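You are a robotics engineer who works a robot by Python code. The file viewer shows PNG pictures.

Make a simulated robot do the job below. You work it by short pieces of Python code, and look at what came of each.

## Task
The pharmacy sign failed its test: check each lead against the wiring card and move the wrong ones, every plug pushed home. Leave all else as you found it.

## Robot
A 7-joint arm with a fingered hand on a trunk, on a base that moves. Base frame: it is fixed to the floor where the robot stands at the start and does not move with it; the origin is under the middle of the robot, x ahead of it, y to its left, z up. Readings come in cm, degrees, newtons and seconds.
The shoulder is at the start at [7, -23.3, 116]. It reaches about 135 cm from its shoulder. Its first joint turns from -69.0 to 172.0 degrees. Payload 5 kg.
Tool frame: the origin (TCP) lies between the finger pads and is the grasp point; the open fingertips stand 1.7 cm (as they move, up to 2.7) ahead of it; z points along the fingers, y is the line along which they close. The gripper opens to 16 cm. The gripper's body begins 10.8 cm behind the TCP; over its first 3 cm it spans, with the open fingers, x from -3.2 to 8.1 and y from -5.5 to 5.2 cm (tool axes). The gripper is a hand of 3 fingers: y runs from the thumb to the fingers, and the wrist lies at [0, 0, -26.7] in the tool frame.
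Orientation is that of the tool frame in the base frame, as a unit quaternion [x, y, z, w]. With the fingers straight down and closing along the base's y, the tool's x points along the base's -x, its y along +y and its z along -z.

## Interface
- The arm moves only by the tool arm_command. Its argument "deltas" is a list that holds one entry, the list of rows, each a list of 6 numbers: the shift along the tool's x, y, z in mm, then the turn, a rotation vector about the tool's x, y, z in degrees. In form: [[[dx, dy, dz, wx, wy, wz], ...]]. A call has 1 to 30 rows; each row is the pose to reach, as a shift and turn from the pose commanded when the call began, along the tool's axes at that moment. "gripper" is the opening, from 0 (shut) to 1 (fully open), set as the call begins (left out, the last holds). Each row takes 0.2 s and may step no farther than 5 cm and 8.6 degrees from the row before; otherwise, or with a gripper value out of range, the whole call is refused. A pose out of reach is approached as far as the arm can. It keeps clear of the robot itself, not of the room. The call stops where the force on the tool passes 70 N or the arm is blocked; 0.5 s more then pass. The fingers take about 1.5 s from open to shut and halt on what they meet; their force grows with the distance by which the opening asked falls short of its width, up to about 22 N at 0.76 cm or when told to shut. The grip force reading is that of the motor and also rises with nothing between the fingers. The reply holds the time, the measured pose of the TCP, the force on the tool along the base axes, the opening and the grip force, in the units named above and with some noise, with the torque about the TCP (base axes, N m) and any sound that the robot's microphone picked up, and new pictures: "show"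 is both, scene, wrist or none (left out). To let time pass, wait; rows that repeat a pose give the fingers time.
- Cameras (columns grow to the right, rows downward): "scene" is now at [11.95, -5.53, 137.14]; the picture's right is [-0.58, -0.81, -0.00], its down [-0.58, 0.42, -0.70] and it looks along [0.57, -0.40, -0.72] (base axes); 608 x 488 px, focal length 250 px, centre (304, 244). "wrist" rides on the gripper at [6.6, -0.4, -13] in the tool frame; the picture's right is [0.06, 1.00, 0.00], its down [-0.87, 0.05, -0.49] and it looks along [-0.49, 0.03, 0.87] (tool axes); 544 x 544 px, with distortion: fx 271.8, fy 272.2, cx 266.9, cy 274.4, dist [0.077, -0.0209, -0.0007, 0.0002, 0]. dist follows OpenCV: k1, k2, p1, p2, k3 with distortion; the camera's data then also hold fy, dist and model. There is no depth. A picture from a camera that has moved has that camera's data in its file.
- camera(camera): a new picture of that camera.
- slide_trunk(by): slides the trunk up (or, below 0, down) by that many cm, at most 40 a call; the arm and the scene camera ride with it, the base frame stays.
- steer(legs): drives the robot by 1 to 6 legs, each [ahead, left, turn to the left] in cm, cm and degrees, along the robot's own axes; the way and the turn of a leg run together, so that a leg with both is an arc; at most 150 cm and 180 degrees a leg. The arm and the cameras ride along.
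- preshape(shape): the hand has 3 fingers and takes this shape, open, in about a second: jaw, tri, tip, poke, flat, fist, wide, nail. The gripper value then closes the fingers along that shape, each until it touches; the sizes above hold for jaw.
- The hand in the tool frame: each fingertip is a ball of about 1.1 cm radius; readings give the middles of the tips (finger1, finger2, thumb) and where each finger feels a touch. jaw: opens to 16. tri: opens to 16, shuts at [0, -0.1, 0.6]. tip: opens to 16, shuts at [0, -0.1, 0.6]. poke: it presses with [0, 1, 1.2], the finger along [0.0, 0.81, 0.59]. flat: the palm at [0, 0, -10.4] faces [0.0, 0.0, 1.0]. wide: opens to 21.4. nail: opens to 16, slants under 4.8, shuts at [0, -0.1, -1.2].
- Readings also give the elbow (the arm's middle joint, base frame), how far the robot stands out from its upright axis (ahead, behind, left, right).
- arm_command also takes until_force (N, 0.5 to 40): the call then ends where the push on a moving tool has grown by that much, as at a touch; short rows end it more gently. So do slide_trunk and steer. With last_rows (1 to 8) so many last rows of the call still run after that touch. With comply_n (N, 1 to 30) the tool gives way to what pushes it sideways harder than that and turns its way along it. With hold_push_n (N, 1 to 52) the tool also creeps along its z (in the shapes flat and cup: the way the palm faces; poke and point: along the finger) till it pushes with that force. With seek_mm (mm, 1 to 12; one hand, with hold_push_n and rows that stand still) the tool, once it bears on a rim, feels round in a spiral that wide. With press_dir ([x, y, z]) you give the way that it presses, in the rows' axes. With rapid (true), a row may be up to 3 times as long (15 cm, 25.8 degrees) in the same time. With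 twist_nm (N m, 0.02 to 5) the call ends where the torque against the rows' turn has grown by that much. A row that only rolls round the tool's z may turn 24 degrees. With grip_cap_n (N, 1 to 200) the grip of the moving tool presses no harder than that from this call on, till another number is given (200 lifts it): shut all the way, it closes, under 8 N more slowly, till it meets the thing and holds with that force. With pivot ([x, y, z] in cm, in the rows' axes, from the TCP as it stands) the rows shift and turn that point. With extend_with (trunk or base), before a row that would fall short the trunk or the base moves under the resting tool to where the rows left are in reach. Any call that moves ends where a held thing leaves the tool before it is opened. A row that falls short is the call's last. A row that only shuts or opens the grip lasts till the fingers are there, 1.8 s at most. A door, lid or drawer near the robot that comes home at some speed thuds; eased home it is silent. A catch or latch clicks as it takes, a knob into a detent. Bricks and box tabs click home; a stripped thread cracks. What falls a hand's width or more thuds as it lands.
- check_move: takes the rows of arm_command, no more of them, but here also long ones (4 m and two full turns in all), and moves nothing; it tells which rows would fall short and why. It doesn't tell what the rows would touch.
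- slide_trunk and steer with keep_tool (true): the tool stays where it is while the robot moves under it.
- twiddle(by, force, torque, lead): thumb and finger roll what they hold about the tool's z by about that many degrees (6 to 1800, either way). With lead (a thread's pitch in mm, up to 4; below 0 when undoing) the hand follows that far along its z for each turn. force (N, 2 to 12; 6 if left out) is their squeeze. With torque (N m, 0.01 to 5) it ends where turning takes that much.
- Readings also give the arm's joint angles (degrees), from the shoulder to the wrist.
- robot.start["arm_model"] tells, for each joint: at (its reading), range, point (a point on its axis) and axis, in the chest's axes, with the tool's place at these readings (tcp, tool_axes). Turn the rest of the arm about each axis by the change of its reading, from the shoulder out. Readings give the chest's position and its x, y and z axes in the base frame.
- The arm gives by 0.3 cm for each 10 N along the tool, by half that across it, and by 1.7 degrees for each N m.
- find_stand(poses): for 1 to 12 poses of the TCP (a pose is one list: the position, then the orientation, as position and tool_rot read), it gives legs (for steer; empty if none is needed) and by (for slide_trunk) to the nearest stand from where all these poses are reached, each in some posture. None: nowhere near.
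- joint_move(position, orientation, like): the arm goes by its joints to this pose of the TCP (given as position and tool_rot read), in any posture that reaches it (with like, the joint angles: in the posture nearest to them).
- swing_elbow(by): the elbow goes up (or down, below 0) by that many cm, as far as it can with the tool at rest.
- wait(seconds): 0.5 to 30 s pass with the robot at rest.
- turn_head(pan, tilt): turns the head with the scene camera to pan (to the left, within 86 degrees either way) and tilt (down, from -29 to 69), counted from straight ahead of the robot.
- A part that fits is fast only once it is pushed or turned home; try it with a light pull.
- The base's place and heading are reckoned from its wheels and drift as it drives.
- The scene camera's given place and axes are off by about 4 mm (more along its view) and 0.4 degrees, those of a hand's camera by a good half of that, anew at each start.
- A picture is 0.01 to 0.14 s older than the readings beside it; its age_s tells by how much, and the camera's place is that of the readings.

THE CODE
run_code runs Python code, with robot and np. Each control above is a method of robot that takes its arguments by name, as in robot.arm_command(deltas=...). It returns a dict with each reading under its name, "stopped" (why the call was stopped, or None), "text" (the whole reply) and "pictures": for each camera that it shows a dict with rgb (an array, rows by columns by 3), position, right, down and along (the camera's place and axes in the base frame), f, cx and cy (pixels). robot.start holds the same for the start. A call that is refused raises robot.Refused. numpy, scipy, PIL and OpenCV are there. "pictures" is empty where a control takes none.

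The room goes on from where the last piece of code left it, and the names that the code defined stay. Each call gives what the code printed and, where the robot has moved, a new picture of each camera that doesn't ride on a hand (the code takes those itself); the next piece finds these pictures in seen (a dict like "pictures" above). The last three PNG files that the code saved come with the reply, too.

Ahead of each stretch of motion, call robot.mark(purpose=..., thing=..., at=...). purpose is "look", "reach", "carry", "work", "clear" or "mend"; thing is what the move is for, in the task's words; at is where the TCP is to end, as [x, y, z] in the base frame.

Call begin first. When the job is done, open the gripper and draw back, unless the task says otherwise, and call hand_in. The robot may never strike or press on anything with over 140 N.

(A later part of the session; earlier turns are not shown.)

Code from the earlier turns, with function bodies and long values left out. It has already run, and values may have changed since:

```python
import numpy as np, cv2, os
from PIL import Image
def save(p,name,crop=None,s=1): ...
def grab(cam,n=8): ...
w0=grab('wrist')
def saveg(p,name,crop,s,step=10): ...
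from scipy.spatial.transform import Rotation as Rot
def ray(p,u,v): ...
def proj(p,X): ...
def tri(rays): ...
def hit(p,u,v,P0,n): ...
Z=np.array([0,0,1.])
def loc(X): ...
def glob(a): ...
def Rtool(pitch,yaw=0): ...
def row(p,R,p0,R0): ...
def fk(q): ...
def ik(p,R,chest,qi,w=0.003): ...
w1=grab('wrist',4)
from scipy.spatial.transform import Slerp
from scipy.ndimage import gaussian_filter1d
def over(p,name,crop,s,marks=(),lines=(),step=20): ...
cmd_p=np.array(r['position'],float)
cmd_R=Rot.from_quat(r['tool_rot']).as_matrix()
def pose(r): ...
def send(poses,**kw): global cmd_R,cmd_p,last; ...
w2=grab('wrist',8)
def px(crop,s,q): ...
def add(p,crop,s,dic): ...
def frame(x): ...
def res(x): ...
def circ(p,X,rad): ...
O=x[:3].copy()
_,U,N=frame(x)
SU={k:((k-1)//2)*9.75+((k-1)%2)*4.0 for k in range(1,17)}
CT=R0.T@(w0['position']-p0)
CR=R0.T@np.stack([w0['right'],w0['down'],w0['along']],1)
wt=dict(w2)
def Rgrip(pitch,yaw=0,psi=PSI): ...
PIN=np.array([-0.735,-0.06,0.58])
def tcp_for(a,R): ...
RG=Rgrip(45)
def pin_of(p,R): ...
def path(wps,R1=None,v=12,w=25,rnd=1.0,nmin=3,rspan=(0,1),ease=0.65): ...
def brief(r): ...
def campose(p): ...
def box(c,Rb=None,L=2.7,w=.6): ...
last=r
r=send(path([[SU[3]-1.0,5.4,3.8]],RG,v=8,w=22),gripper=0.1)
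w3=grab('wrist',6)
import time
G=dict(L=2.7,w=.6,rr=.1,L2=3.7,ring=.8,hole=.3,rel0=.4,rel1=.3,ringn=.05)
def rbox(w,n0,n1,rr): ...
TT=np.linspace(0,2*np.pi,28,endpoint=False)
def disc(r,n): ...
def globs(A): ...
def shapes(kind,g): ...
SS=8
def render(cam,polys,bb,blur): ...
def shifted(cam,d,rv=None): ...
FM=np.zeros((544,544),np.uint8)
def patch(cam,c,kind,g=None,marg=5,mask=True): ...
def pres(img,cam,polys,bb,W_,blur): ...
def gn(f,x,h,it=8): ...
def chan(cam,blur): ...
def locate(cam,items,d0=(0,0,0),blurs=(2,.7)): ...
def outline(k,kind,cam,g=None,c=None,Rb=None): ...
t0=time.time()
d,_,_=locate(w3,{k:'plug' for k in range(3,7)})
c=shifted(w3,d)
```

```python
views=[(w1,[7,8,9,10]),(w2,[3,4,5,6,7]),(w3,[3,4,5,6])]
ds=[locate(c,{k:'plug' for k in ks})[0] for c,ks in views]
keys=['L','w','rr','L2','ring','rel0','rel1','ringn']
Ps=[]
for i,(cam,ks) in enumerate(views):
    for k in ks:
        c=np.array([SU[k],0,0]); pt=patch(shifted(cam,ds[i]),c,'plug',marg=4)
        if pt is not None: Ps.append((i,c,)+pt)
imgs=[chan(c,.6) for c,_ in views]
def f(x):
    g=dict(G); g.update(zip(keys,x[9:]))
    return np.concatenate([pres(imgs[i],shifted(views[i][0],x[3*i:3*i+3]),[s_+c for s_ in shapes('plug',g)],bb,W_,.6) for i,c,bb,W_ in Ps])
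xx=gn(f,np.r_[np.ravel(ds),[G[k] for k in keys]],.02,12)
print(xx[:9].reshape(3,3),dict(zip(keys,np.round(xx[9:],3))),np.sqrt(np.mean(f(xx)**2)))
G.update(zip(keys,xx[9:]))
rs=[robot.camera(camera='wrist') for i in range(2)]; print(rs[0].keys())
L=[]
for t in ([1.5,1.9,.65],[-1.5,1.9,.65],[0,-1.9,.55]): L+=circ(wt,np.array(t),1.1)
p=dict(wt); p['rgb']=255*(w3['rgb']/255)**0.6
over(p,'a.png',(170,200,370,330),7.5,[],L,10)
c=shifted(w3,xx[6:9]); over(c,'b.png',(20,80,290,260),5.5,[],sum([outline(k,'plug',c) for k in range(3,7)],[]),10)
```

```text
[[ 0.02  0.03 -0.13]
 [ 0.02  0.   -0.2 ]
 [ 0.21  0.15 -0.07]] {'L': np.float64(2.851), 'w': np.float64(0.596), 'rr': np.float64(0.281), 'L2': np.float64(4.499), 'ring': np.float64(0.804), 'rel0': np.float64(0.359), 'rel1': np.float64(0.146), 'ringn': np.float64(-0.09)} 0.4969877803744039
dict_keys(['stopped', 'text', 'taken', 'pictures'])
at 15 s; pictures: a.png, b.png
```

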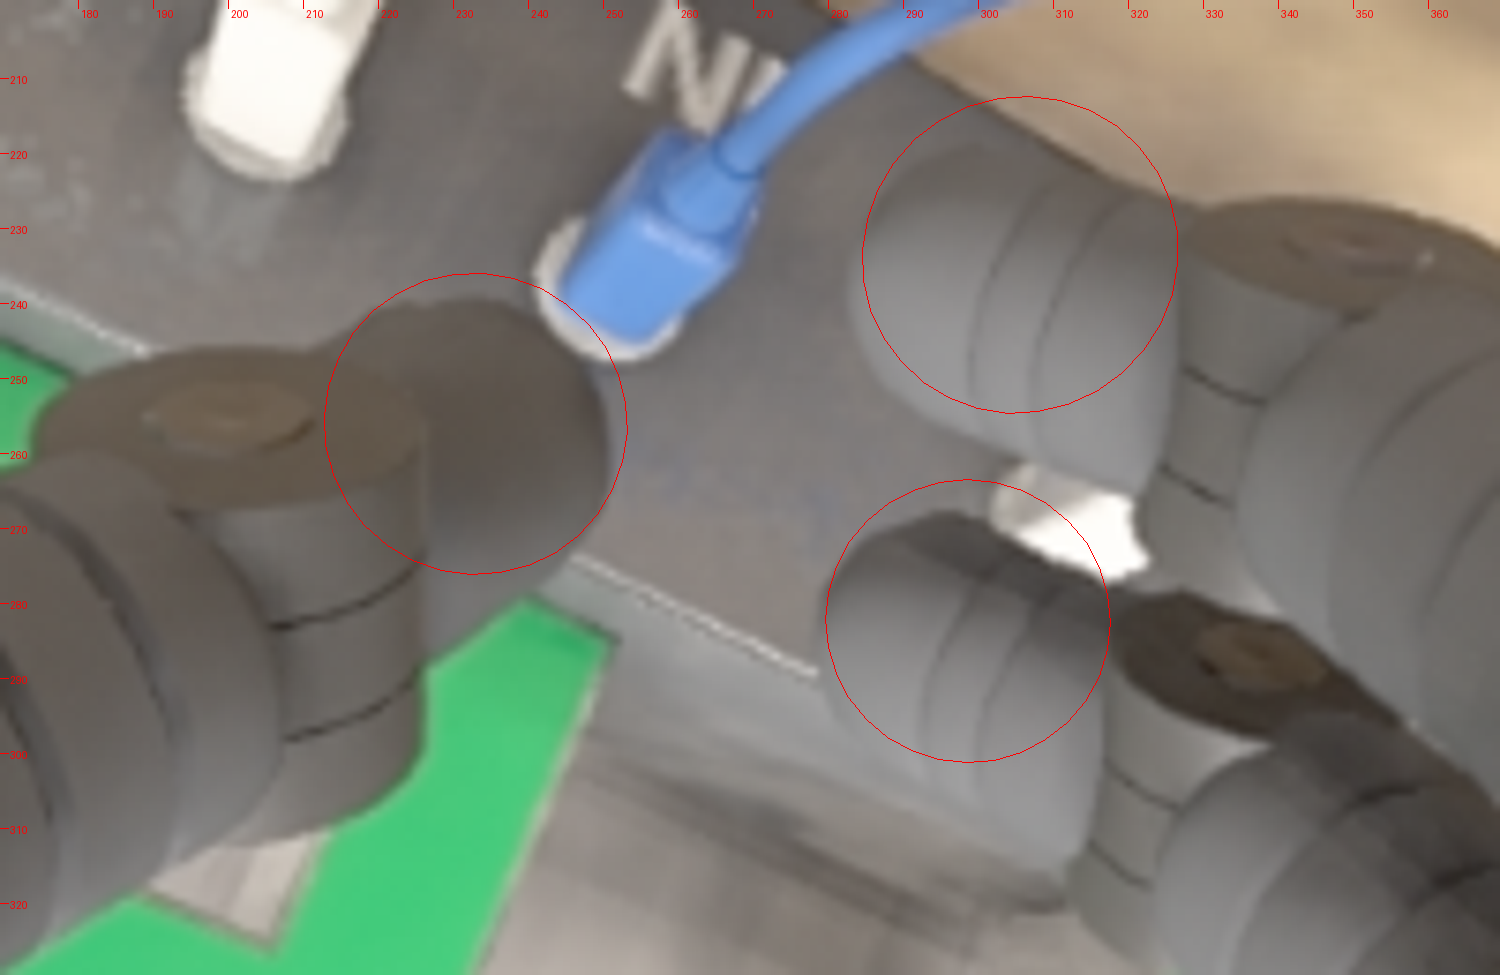

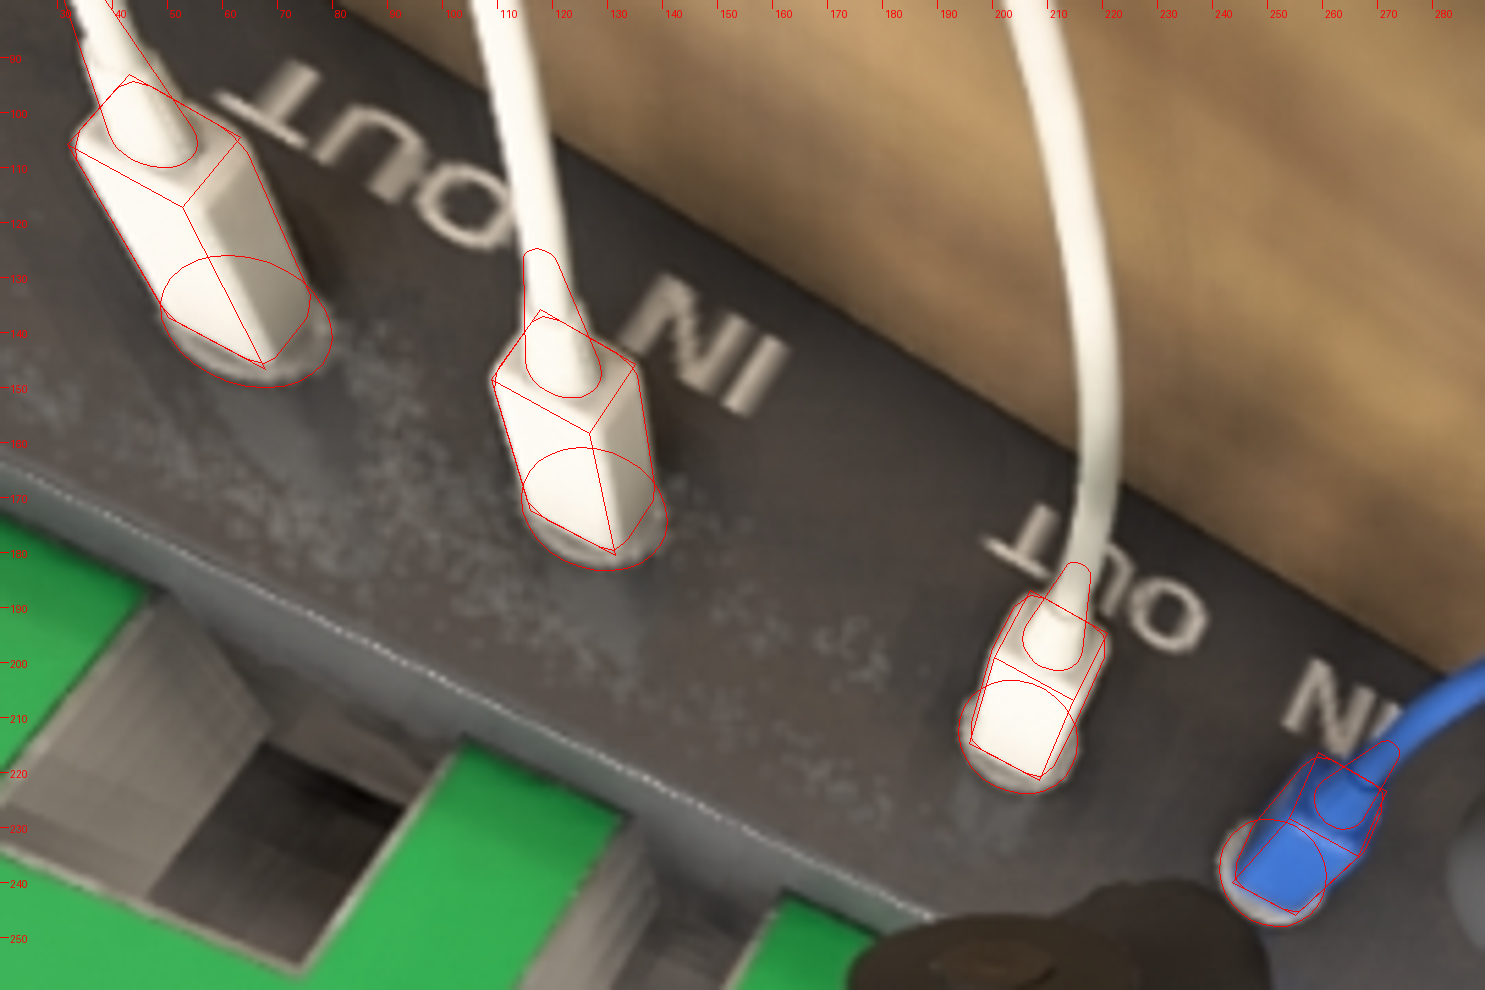

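```python
G.update(L=2.78,w=.57,rr=.18,L2=3.8,ring=.79,rel0=.36,rel1=.27,ringn=.03)
HE=0.13*CR[:,0]-0.19*CR[:,1]
PIN=np.array([-0.75,0.0,0.6]); PSI=28.; RG=Rgrip(45,psi=PSI)
state={k:'plug' for k in range(1,16)}; state[16]='empty'
dlast=np.array([.2,.1,0.])
def look(skip=(),n=4,name='a.png',show=True,crop=(20,60,400,340),extra=[]):
    """true pinch point from the wrist picture, and its offset from the commanded one"""
    global dlast,cam_last,cam_fit,off
    cam=grab('wrist',n); cam_last=cam
    uu=loc(cam['position'])[0]
    items={k:v for k,v in state.items() if k not in skip and abs(SU[k]-uu)<19}
    d,e,m=locate(cam,items,dlast); dlast=d; cam_fit=shifted(cam,d)
    p,R=campose(cam_fit); true=pin_of(p-R@HE,R); off=true-pin_of(cmd_p,cmd_R)
    print('vis pin',true,'off',off,'d',d,'rms %.2f'%e,'n',m)
    if show: over(cam_fit,name,crop,4,[],sum([outline(k,v,cam_fit) for k,v in items.items()],[])+extra,20)
    return true
look(show=False)
k=3
r=send(path([np.array([SU[k]-.9,3.8,2.1])-off,np.array([SU[k]-.1,2.8,1.1])-off],RG,v=5,rnd=.3))
look()
```

```text
vis pin [9.11 5.73 4.15] off [0.43 0.33 0.37] d [ 0.22  0.13 -0.06] rms 0.57 n 4
t 16.8 pin [9.28 2.62 0.96] cmd [9.22 2.47 0.73] dR [0.05 0.19 0.08] F [-1.17  0.1  -0.1 ] open 1.48 grip 0.1 elbow [41. 25. 60.] stop None
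     fingertips: [[1.53, 1.92, 0.68], [-1.52, 1.91, 0.75], [0.1, -1.89, 0.52]]
     joint angles: [-48.2, 122.6, 12.0, 133.4, -36.0, -53.7, 48.3]
vis pin [9.53 2.83 1.02] off [0.31 0.36 0.29] d [ 0.12  0.11 -0.17] rms 0.67 n 3
at 17 s; pictures: scene, a.png
```

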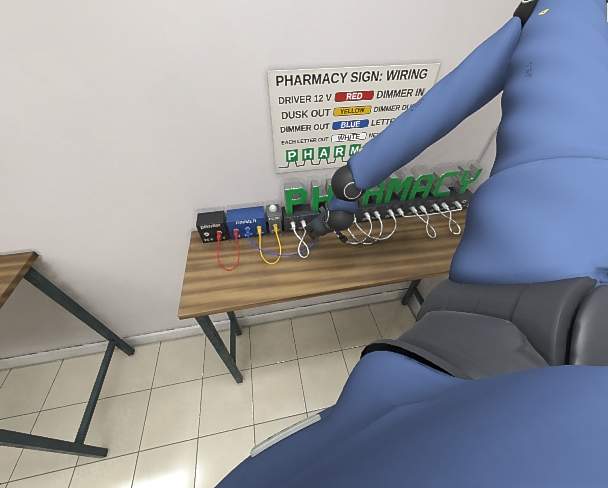

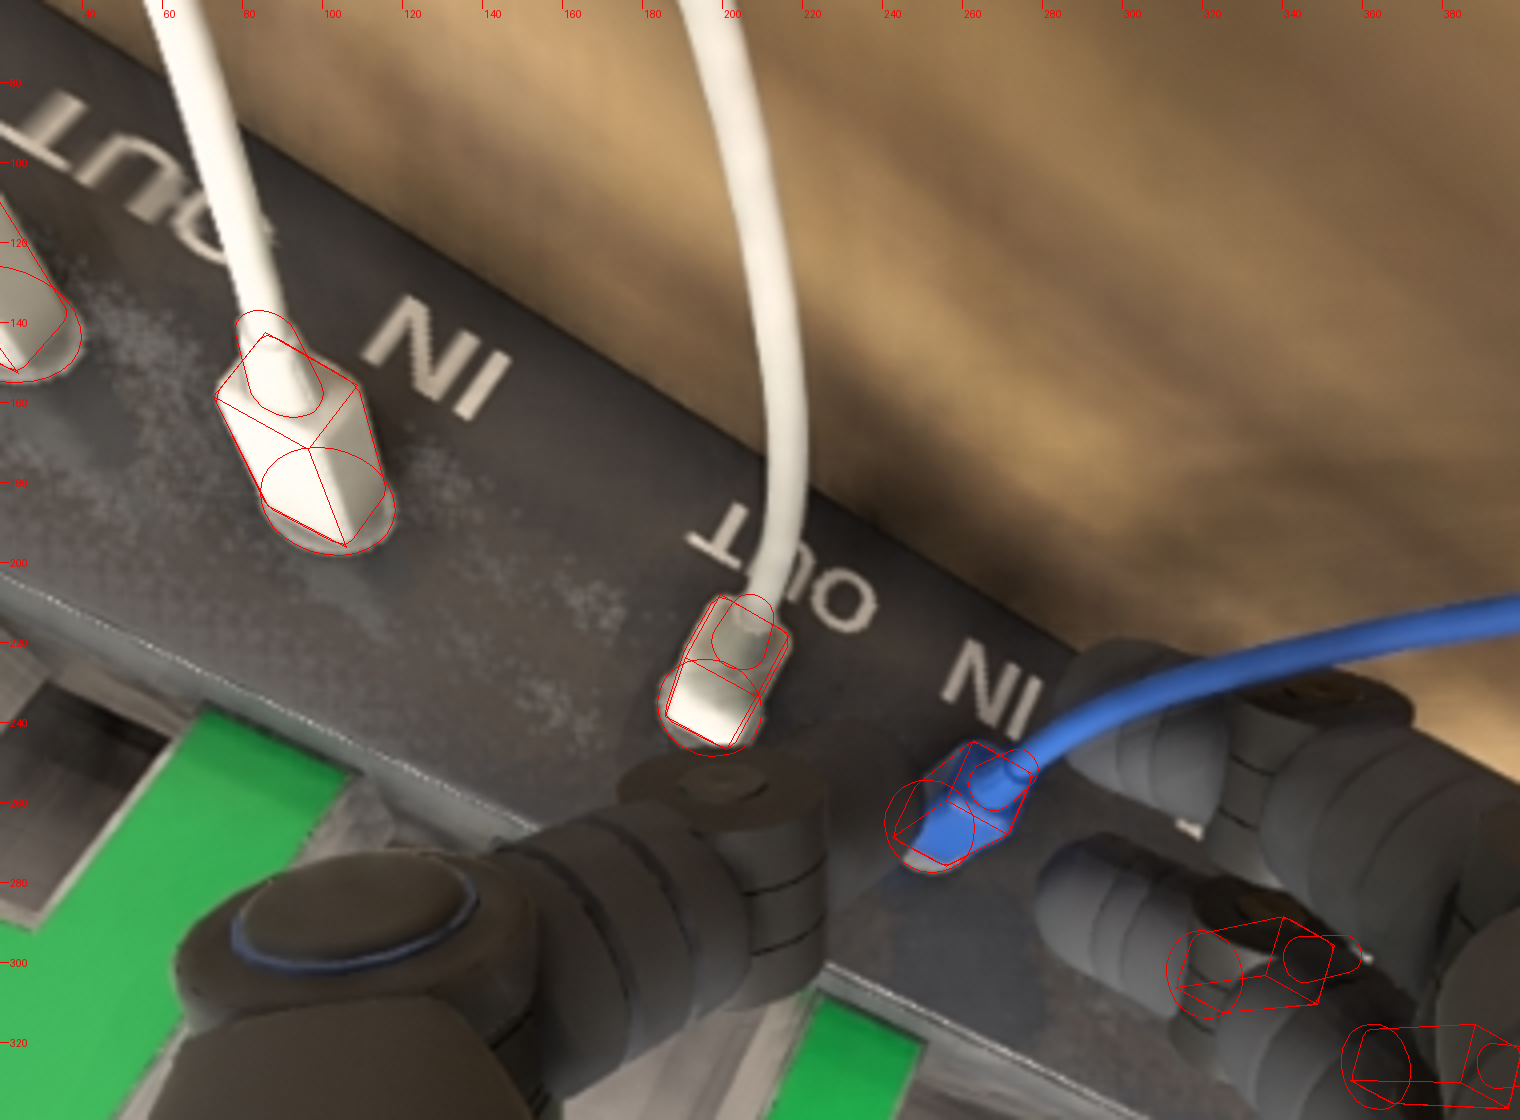

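```python
r=send(path([np.array([SU[k],1.7,0])-off],RG,v=4),until_force=5)
look(skip=(3,))
save(cam_last,'b.png',None,2)
```

```text
t 18.4 pin [ 9.54  1.78 -0.07] cmd [ 9.54  1.78 -0.07] dR [0. 0. 0.] F [-1.37  2.74 -0.6 ] open 1.6 grip 0.1 elbow [41. 25. 58.] stop stopped in row 3: the force on the tool changed by as much as was asked; the commanded pose now lies on the row's line, as far along as the tool got
     fingertips: [[1.53, 1.92, 0.68], [-1.52, 1.91, 0.75], [0.03, -1.89, 0.44]]
     touch: [-, -, [-0.44, -2.3, 1.62]]
     joint angles: [-49.5, 122.1, 12.3, 131.8, -34.1, -53.3, 46.2]
     stopped in row 3: the force on the tool changed by as much as was asked; the commanded pose now lies on the row's line, as far along as the tool got
vis pin [9.58 2.22 0.19] off [0.04 0.44 0.26] d [0.04 0.56 0.04] rms 0.71 n 2
at 18 s; pictures: scene, a.png, b.png
```

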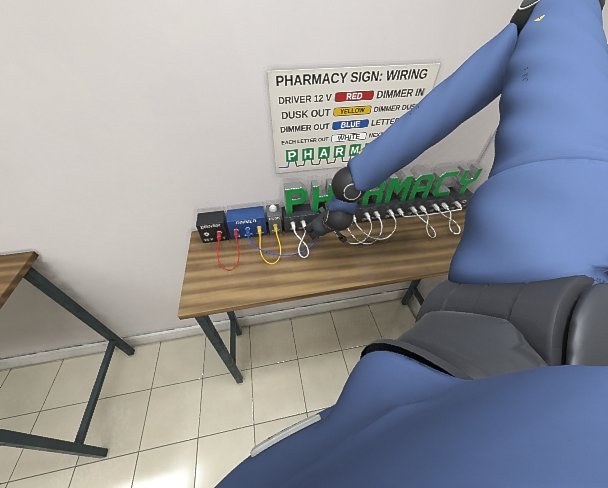

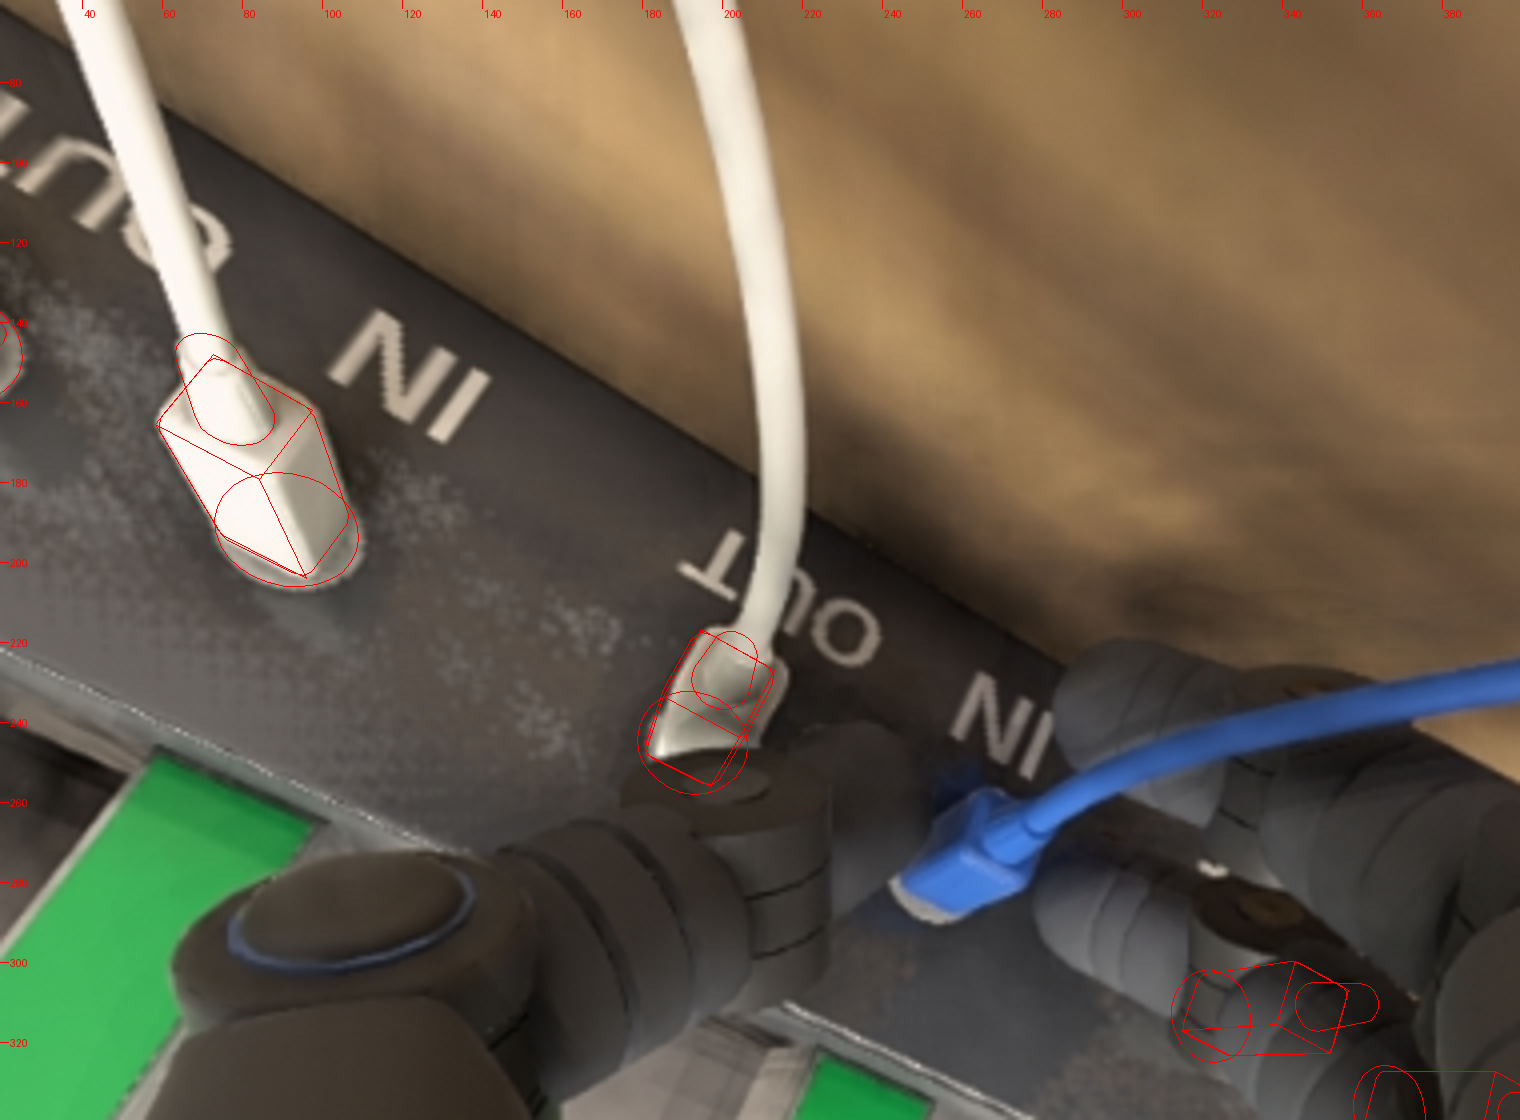

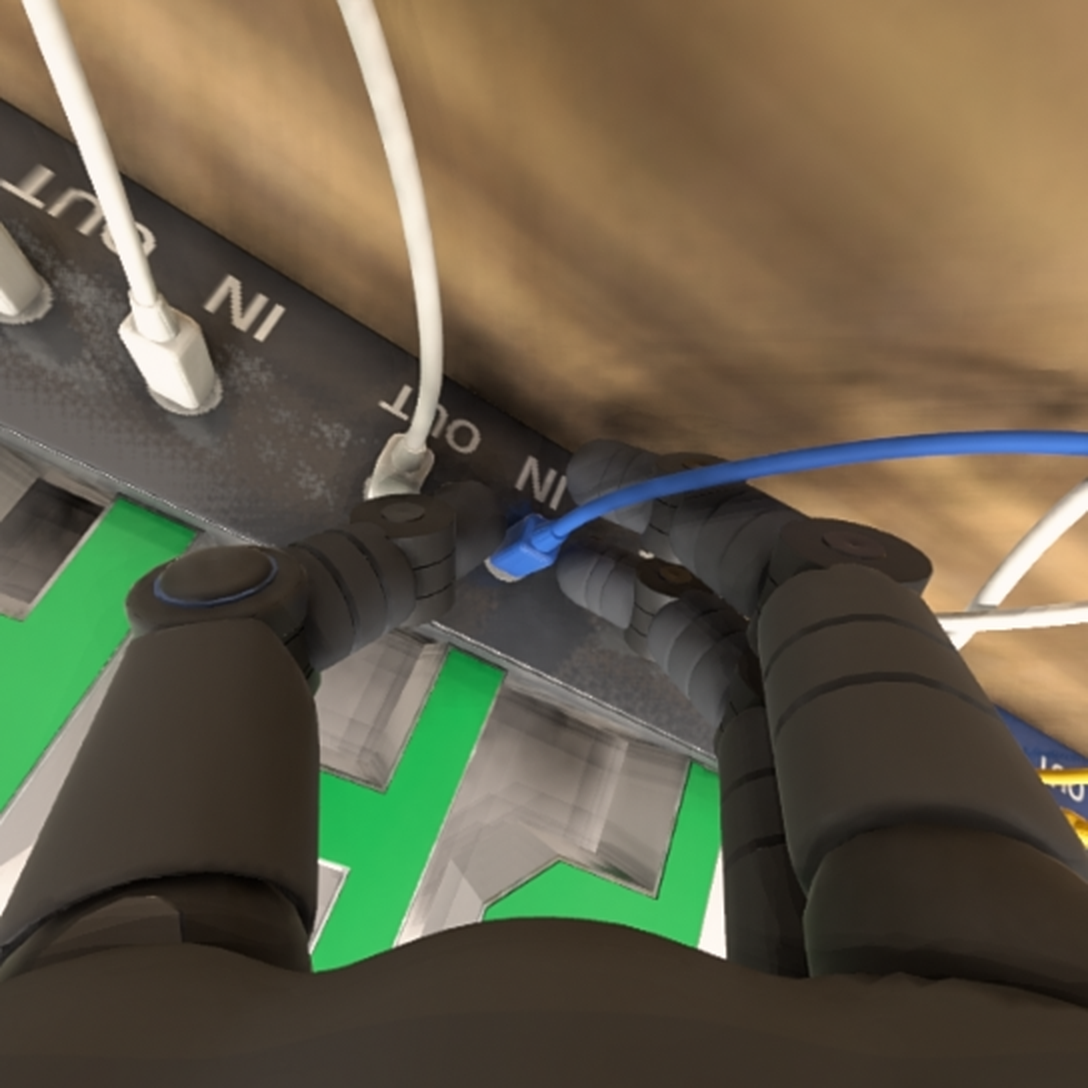

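```python
w5=cam_last; r5=last
c2=shifted(w2,locate(w2,{k:'plug' for k in range(3,8)})[0]); c3=shifted(w3,locate(w3,{k:'plug' for k in range(3,7)})[0])
def blue_pts(cam):
    I=cam['rgb']; m=(I[...,2]>I[...,0]+45)&(I[...,2]>90); return m
# blue cord centre line in w2 (rows by column) and w3, matched along epipolar rays
m3=cv2.distanceTransform(blue_pts(w3).astype(np.uint8),cv2.DIST_L2,5); m2=blue_pts(w2)
cord=[]
for v in (180,170,160,150,140,125,110,95,80):
    us=np.where(m2[v,255:365])[0]
    if len(us)==0: continue
    o,dd=ray(c2,255+us.mean(),v); ts=np.linspace(12,26,400); Q=o+ts[:,None]*dd; q=np.round(proj(c3,Q)).astype(int)
    ok=(q[:,0]>268)&(q[:,0]<544)&(q[:,1]>0)&(q[:,1]<225); sc_=np.where(ok,m3[np.clip(q[:,1],0,543),np.clip(q[:,0],0,543)],0)
    if sc_.max()>1: X=(Q*(sc_**2)[:,None]).sum(0)/(sc_**2).sum(); cord.append(X); print(loc(X))
c5=shifted(w5,[.12,.11,-.17])
pp,RR=campose(c5); pp=pp-RR@HE
print('cord in tool',[np.round(RR.T@(X-pp),1) for X in cord])
over(c5,'a.png',(20,120,450,340),3.5,cord,sum([outline(k,'plug',c5) for k in (3,4,5)],[]),20)
def rect(cam,u0,u1,h0=-4.6,h1=3.8,res=.04,n=0):
    uu,hh=np.meshgrid(np.arange(u0,u1,res),np.arange(h1,h0,-res)); q=proj(cam,globs(np.stack([uu.ravel(),n+0*uu.ravel(),hh.ravel()],1))).reshape(uu.shape+(2,)).astype(np.float32)
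    return cv2.remap(cam['rgb'].astype(np.float32),q[...,0],q[...,1],cv2.INTER_CUBIC)
Image.fromarray(np.clip(np.concatenate([rect(c,6,32,res=.02) for c in (c2,c3,c5)],0),0,255).astype(np.uint8)).save('b.png')
```

```text
[ 9.67  4.86 -0.22]
[ 9.53  5.71 -0.3 ]
[ 9.24  6.43 -0.5 ]
[ 8.86  7.08 -0.74]
[ 8.39  7.67 -1.02]
[ 7.63  8.5  -1.45]
[ 6.71  9.26 -1.93]
[ 5.63  9.96 -2.43]
[ 4.33 10.63 -2.95]
cord in tool [array([ 1.3,  1.1, -1.4]), array([ 1.8,  1.5, -2. ]), array([ 2.3,  2.1, -2.3]), array([ 2.6,  2.7, -2.6]), array([ 3. ,  3.4, -2.8]), array([ 3.4,  4.5, -3.1]), array([ 3.7,  5.7, -3.3]), array([ 4. ,  7.1, -3.4]), array([ 4.1,  8.6, -3.5])]
at 18 s; pictures: a.png, b.png
```

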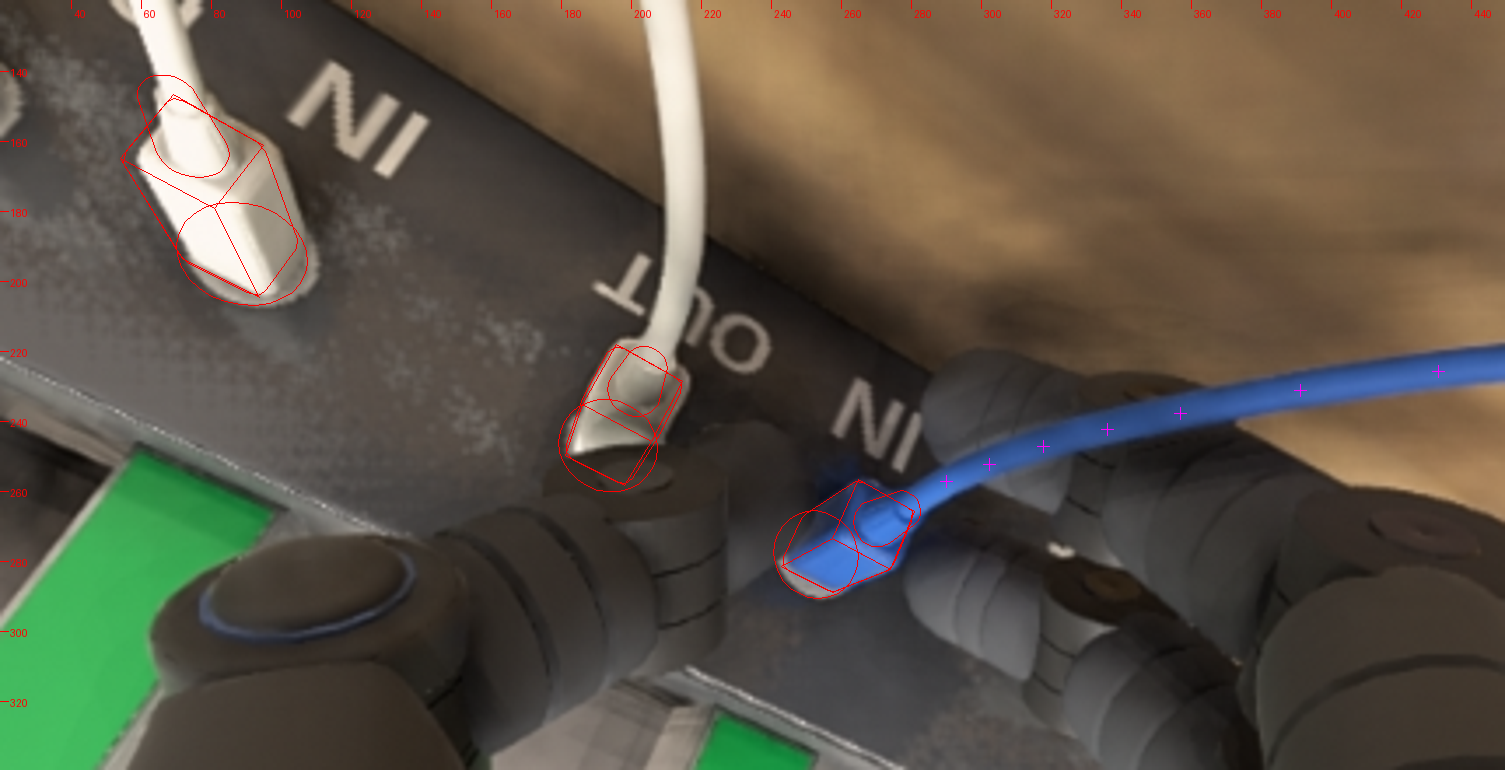

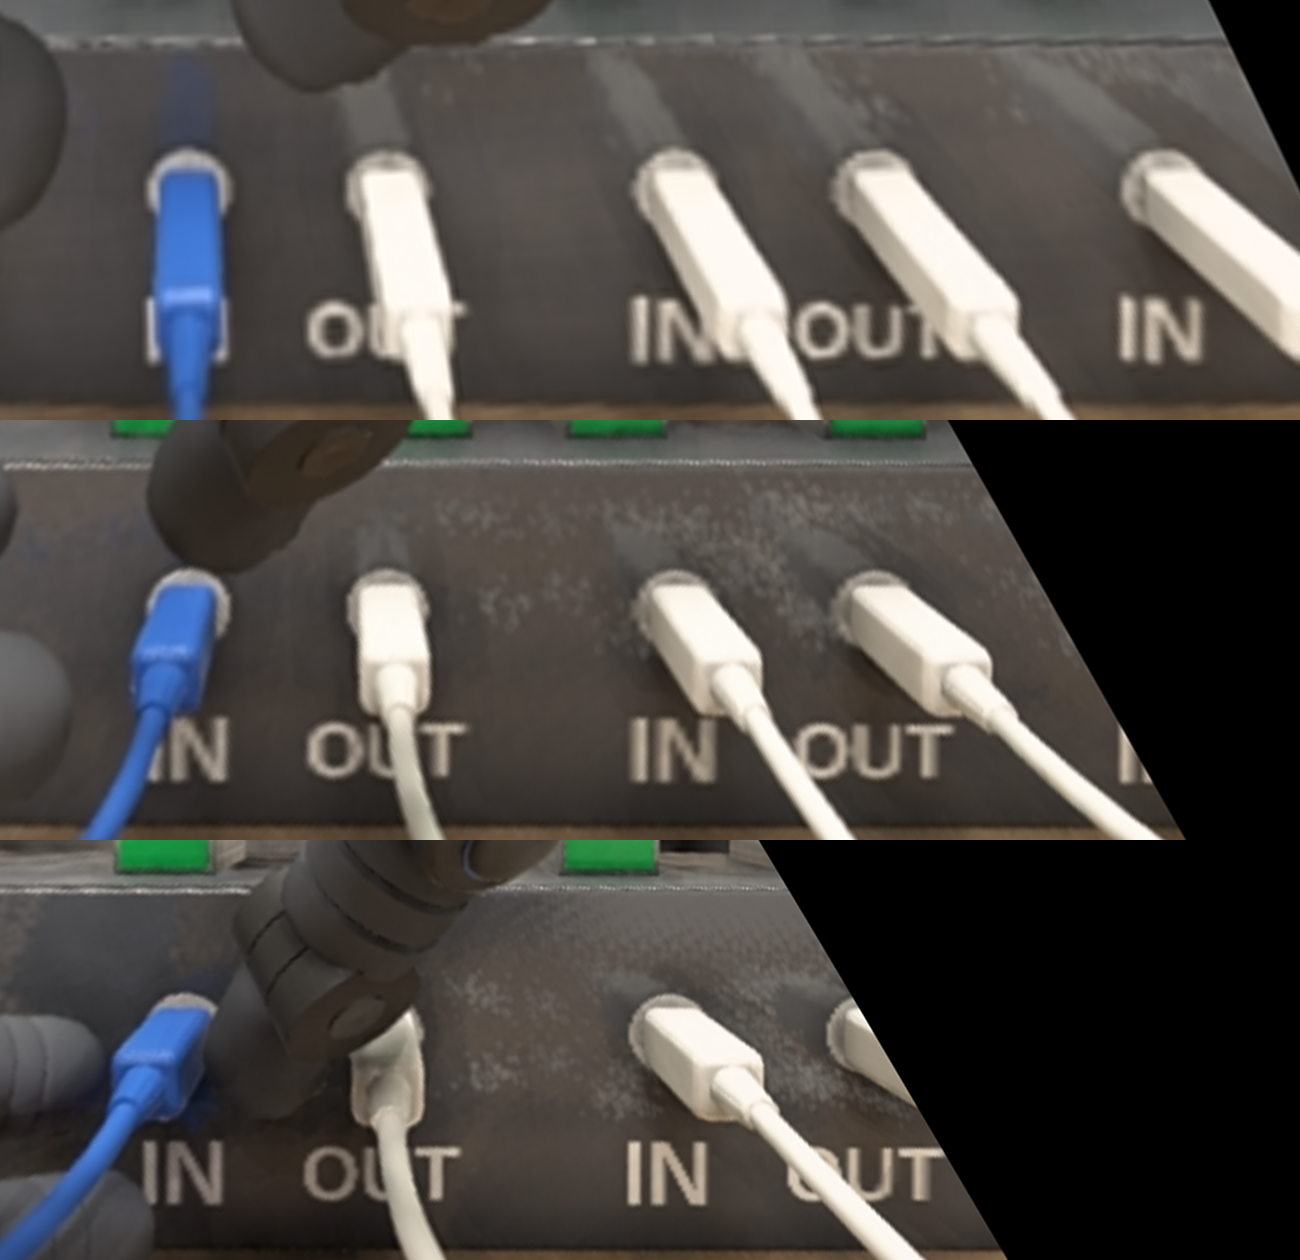

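```python
RES=.025
def rectg(cam,uc,half):
    uu,hh=np.meshgrid(np.arange(-half,half,RES),np.arange(-1.75,-3.65,-RES)); q=proj(cam,globs(np.stack([uc+uu.ravel(),0*uu.ravel(),hh.ravel()],1))).reshape(uu.shape+(2,)).astype(np.float32)
    return cv2.remap(cam['rgb'][...,2].astype(np.float32),q[...,0],q[...,1],cv2.INTER_CUBIC),q
TPL={1:rectg(c3,SU[5],1.25)[0],0:np.minimum(rectg(c3,SU[4],1.95)[0],rectg(c3,SU[6],1.95)[0])}
for i in TPL:
    T=TPL[i]; lo,hi=np.percentile(T,25),np.percentile(T,93); TPL[i]=np.clip((T-lo)/(hi-lo),0,1.1)
HALF={1:1.25,0:1.95}
def lab_setup(cam,k,blur):
    T=TPL[k%2]; uu,hh=np.meshgrid(np.arange(-HALF[k%2],HALF[k%2],RES),np.arange(-1.75,-3.65,-RES))
    A=np.stack([SU[k]+uu,0*uu,hh],-1)[::2,::2].reshape(-1,3); q=proj(cam,globs(A))
    dep=(globs(A).mean(0)-cam['position'])@cam['along']
    Tb=cv2.GaussianBlur(T,(0,0),max(.3,blur*dep/272/RES))[::2,::2].ravel()
    ok=(q>3).all(1)&(q<540).all(1); qi=np.clip(np.round(q).astype(int),0,543)
    bright=cv2.dilate((cam['rgb'][...,2]>200).astype(np.uint8),np.ones((5,5)))
    ok&=(FM[qi[:,1],qi[:,0]]==0)&(bright[qi[:,1],qi[:,0]]==0)
    return (globs(A[ok]),Tb[ok]) if ok.mean()>.4 and dep>3 else None
def lab_res(img,cam,X,T):
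    from scipy.ndimage import map_coordinates
    q=proj(cam,X); b=map_coordinates(img,[q[:,1],q[:,0]],order=1,mode='nearest'); A=np.stack([T,T*0+1],1); w_=np.ones(len(b))
    for it in range(3):
        co=np.linalg.solve((A*w_[:,None]).T@A+1e-3*np.eye(2),(A*w_[:,None]).T@b); e=b-A@co; w_=1/(1+(e/18)**2)
    return .8*np.sign(e)*np.sqrt(np.log1p((e/18)**2))
def locate(cam,items,d0=(0,0,0),blurs=(2,.7),rot=False,labels=True):
    d=np.r_[d0[:3],0,0,0.]; uu=loc(cam['position'])[0]
    for blur in blurs:
        c0=shifted(cam,d[:3],d[3:]); img=chan(cam,blur); Ps=[]
        for k,kind in items.items():
            c=np.array([SU[k],0,0]); pt=patch(c0,c,kind,marg=7 if blur>1 else 4)
            if pt is not None and pt[1].sum()>150: Ps.append(([s_+c for s_ in shapes(kind,G)],)+pt)
        Ls=[a for a in (lab_setup(c0,k,blur) for k in SU if abs(SU[k]-uu)<20) if a is not None] if labels else []
        def f(x):
            c=shifted(cam,x[:3],x[3:] if len(x)>3 else None)
            return np.concatenate([pres(img,c,pl,bb,W_,blur) for pl,bb,W_ in Ps]+[lab_res(img,c,X,T) for X,T in Ls]+[3*x[:3],10*x[3:]])
        if rot and blur<1: d=gn(f,d,[.03]*3+[.1]*3); e=f(d)
        else: d[:3]=gn(f,d[:3],.03); e=f(d[:3])
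    return (d if rot else d[:3]),np.sqrt(np.mean(e**2)),(len(Ps),len(Ls))
for cam,ks in ((w2,range(3,8)),(w3,range(3,7)),(w5,(5,)),(w5,())):
    print(locate(cam,{k:'plug' for k in ks},(.15,.1,-.1)),locate(cam,{k:'plug' for k in ks},(.15,.1,-.1),rot=True))
Image.fromarray((np.clip(np.concatenate([TPL[1],TPL[0]],1),0,1)*255).astype(np.uint8)).resize((1024,304)).save('b.png')
look(skip=(3,4),extra=[])
c=dict(cam_fit); c['position']=c['position']+np.array([9.53,2.83,1.02]-pin_of(*(lambda p,R:(p-R@HE,R))(*campose(cam_fit))))@np.stack([U,N,Z]); print(proj(c,np.array(cord)).T)
```

```text
(array([-0.  ,  0.06, -0.16]), np.float64(0.4980928938217401), (4, 7)) (array([ 0.07,  0.1 , -0.16,  0.06, -0.14,  0.08]), np.float64(0.49360686550051164), (4, 7))
(array([ 0.21,  0.15, -0.05]), np.float64(0.5472449447457856), (4, 4)) (array([ 0.19,  0.12, -0.03, -0.12,  0.1 , -0.01]), np.float64(0.5449143333715022), (4, 4))
(array([ 0.21,  0.21, -0.07]), np.float64(0.6210944533450987), (1, 4)) (array([ 0.1 ,  0.2 , -0.11,  0.11,  0.2 , -0.27]), np.float64(0.6149575479648174), (1, 4))
(array([ 0.2 ,  0.24, -0.04]), np.float64(0.5777375991529777), (0, 4)) (array([ 0.17,  0.23, -0.05,  0.02,  0.04, -0.08]), np.float64(0.5776023791168462), (0, 4))
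vis pin [9.75 1.87 0.07] off [0.21 0.09 0.15] d [ 0.21  0.21 -0.07] rms 0.61 n (1, 4)
[[285.51 296.29 310.04 326.13 344.49 374.31 408.62 447.14 490.66]
 [243.33 238.28 233.09 228.24 223.61 217.23 212.08 208.53 207.71]]
at 18 s; pictures: b.png, a.png
```

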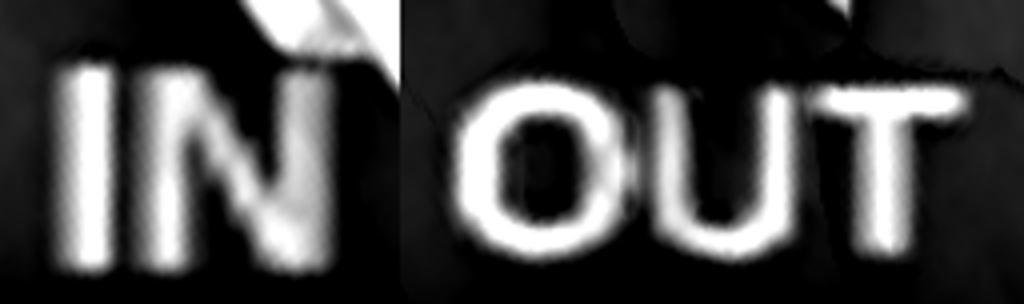

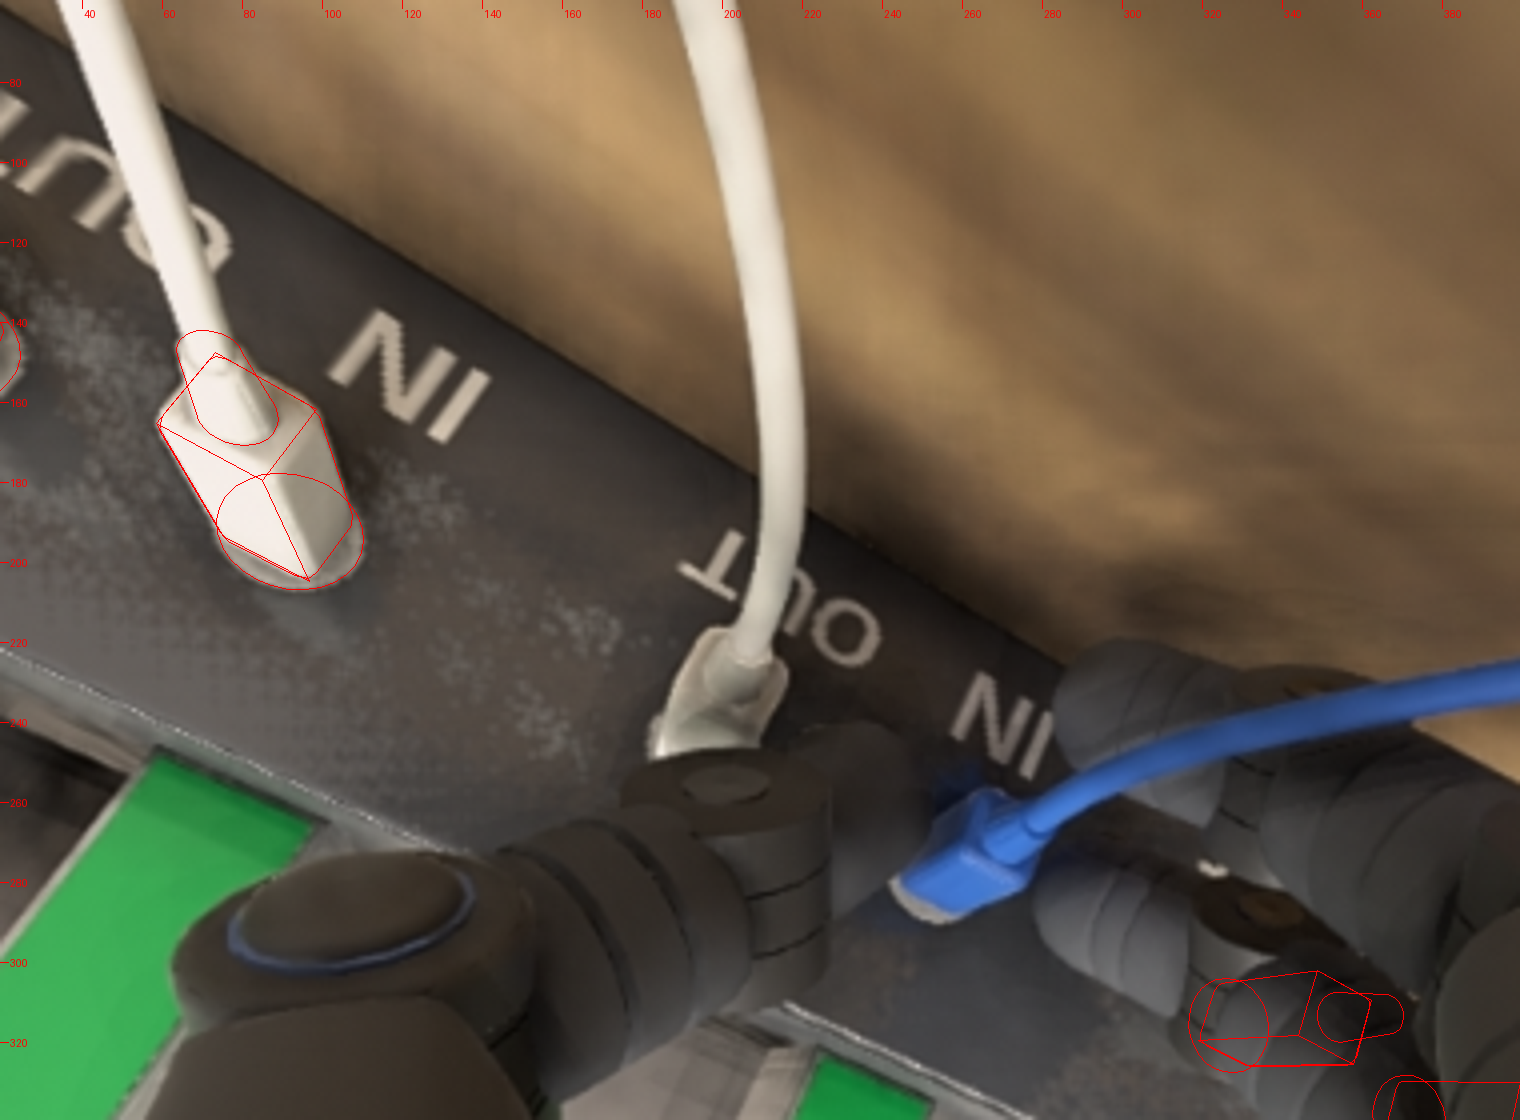

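```python
def wtool(he):
    c=dict(w2); c['position']=CT+he; c['right'],c['down'],c['along']=CR.T; return c
p=wtool(HE); L=[]
for t in ([1.5,9.05,.62],[-1.5,9.0,.62],[0,-9.11,.62]): L+=circ(p,np.array(t),1.1)
p['rgb']=255*(w0['rgb']/255)**0.6
over(p,'a.png',(30,210,150,300),11,[],L,10); over(p,'b.png',(380,210,500,330),10,[],L,10)
```

```text
at 18 s; pictures: a.png, b.png
```

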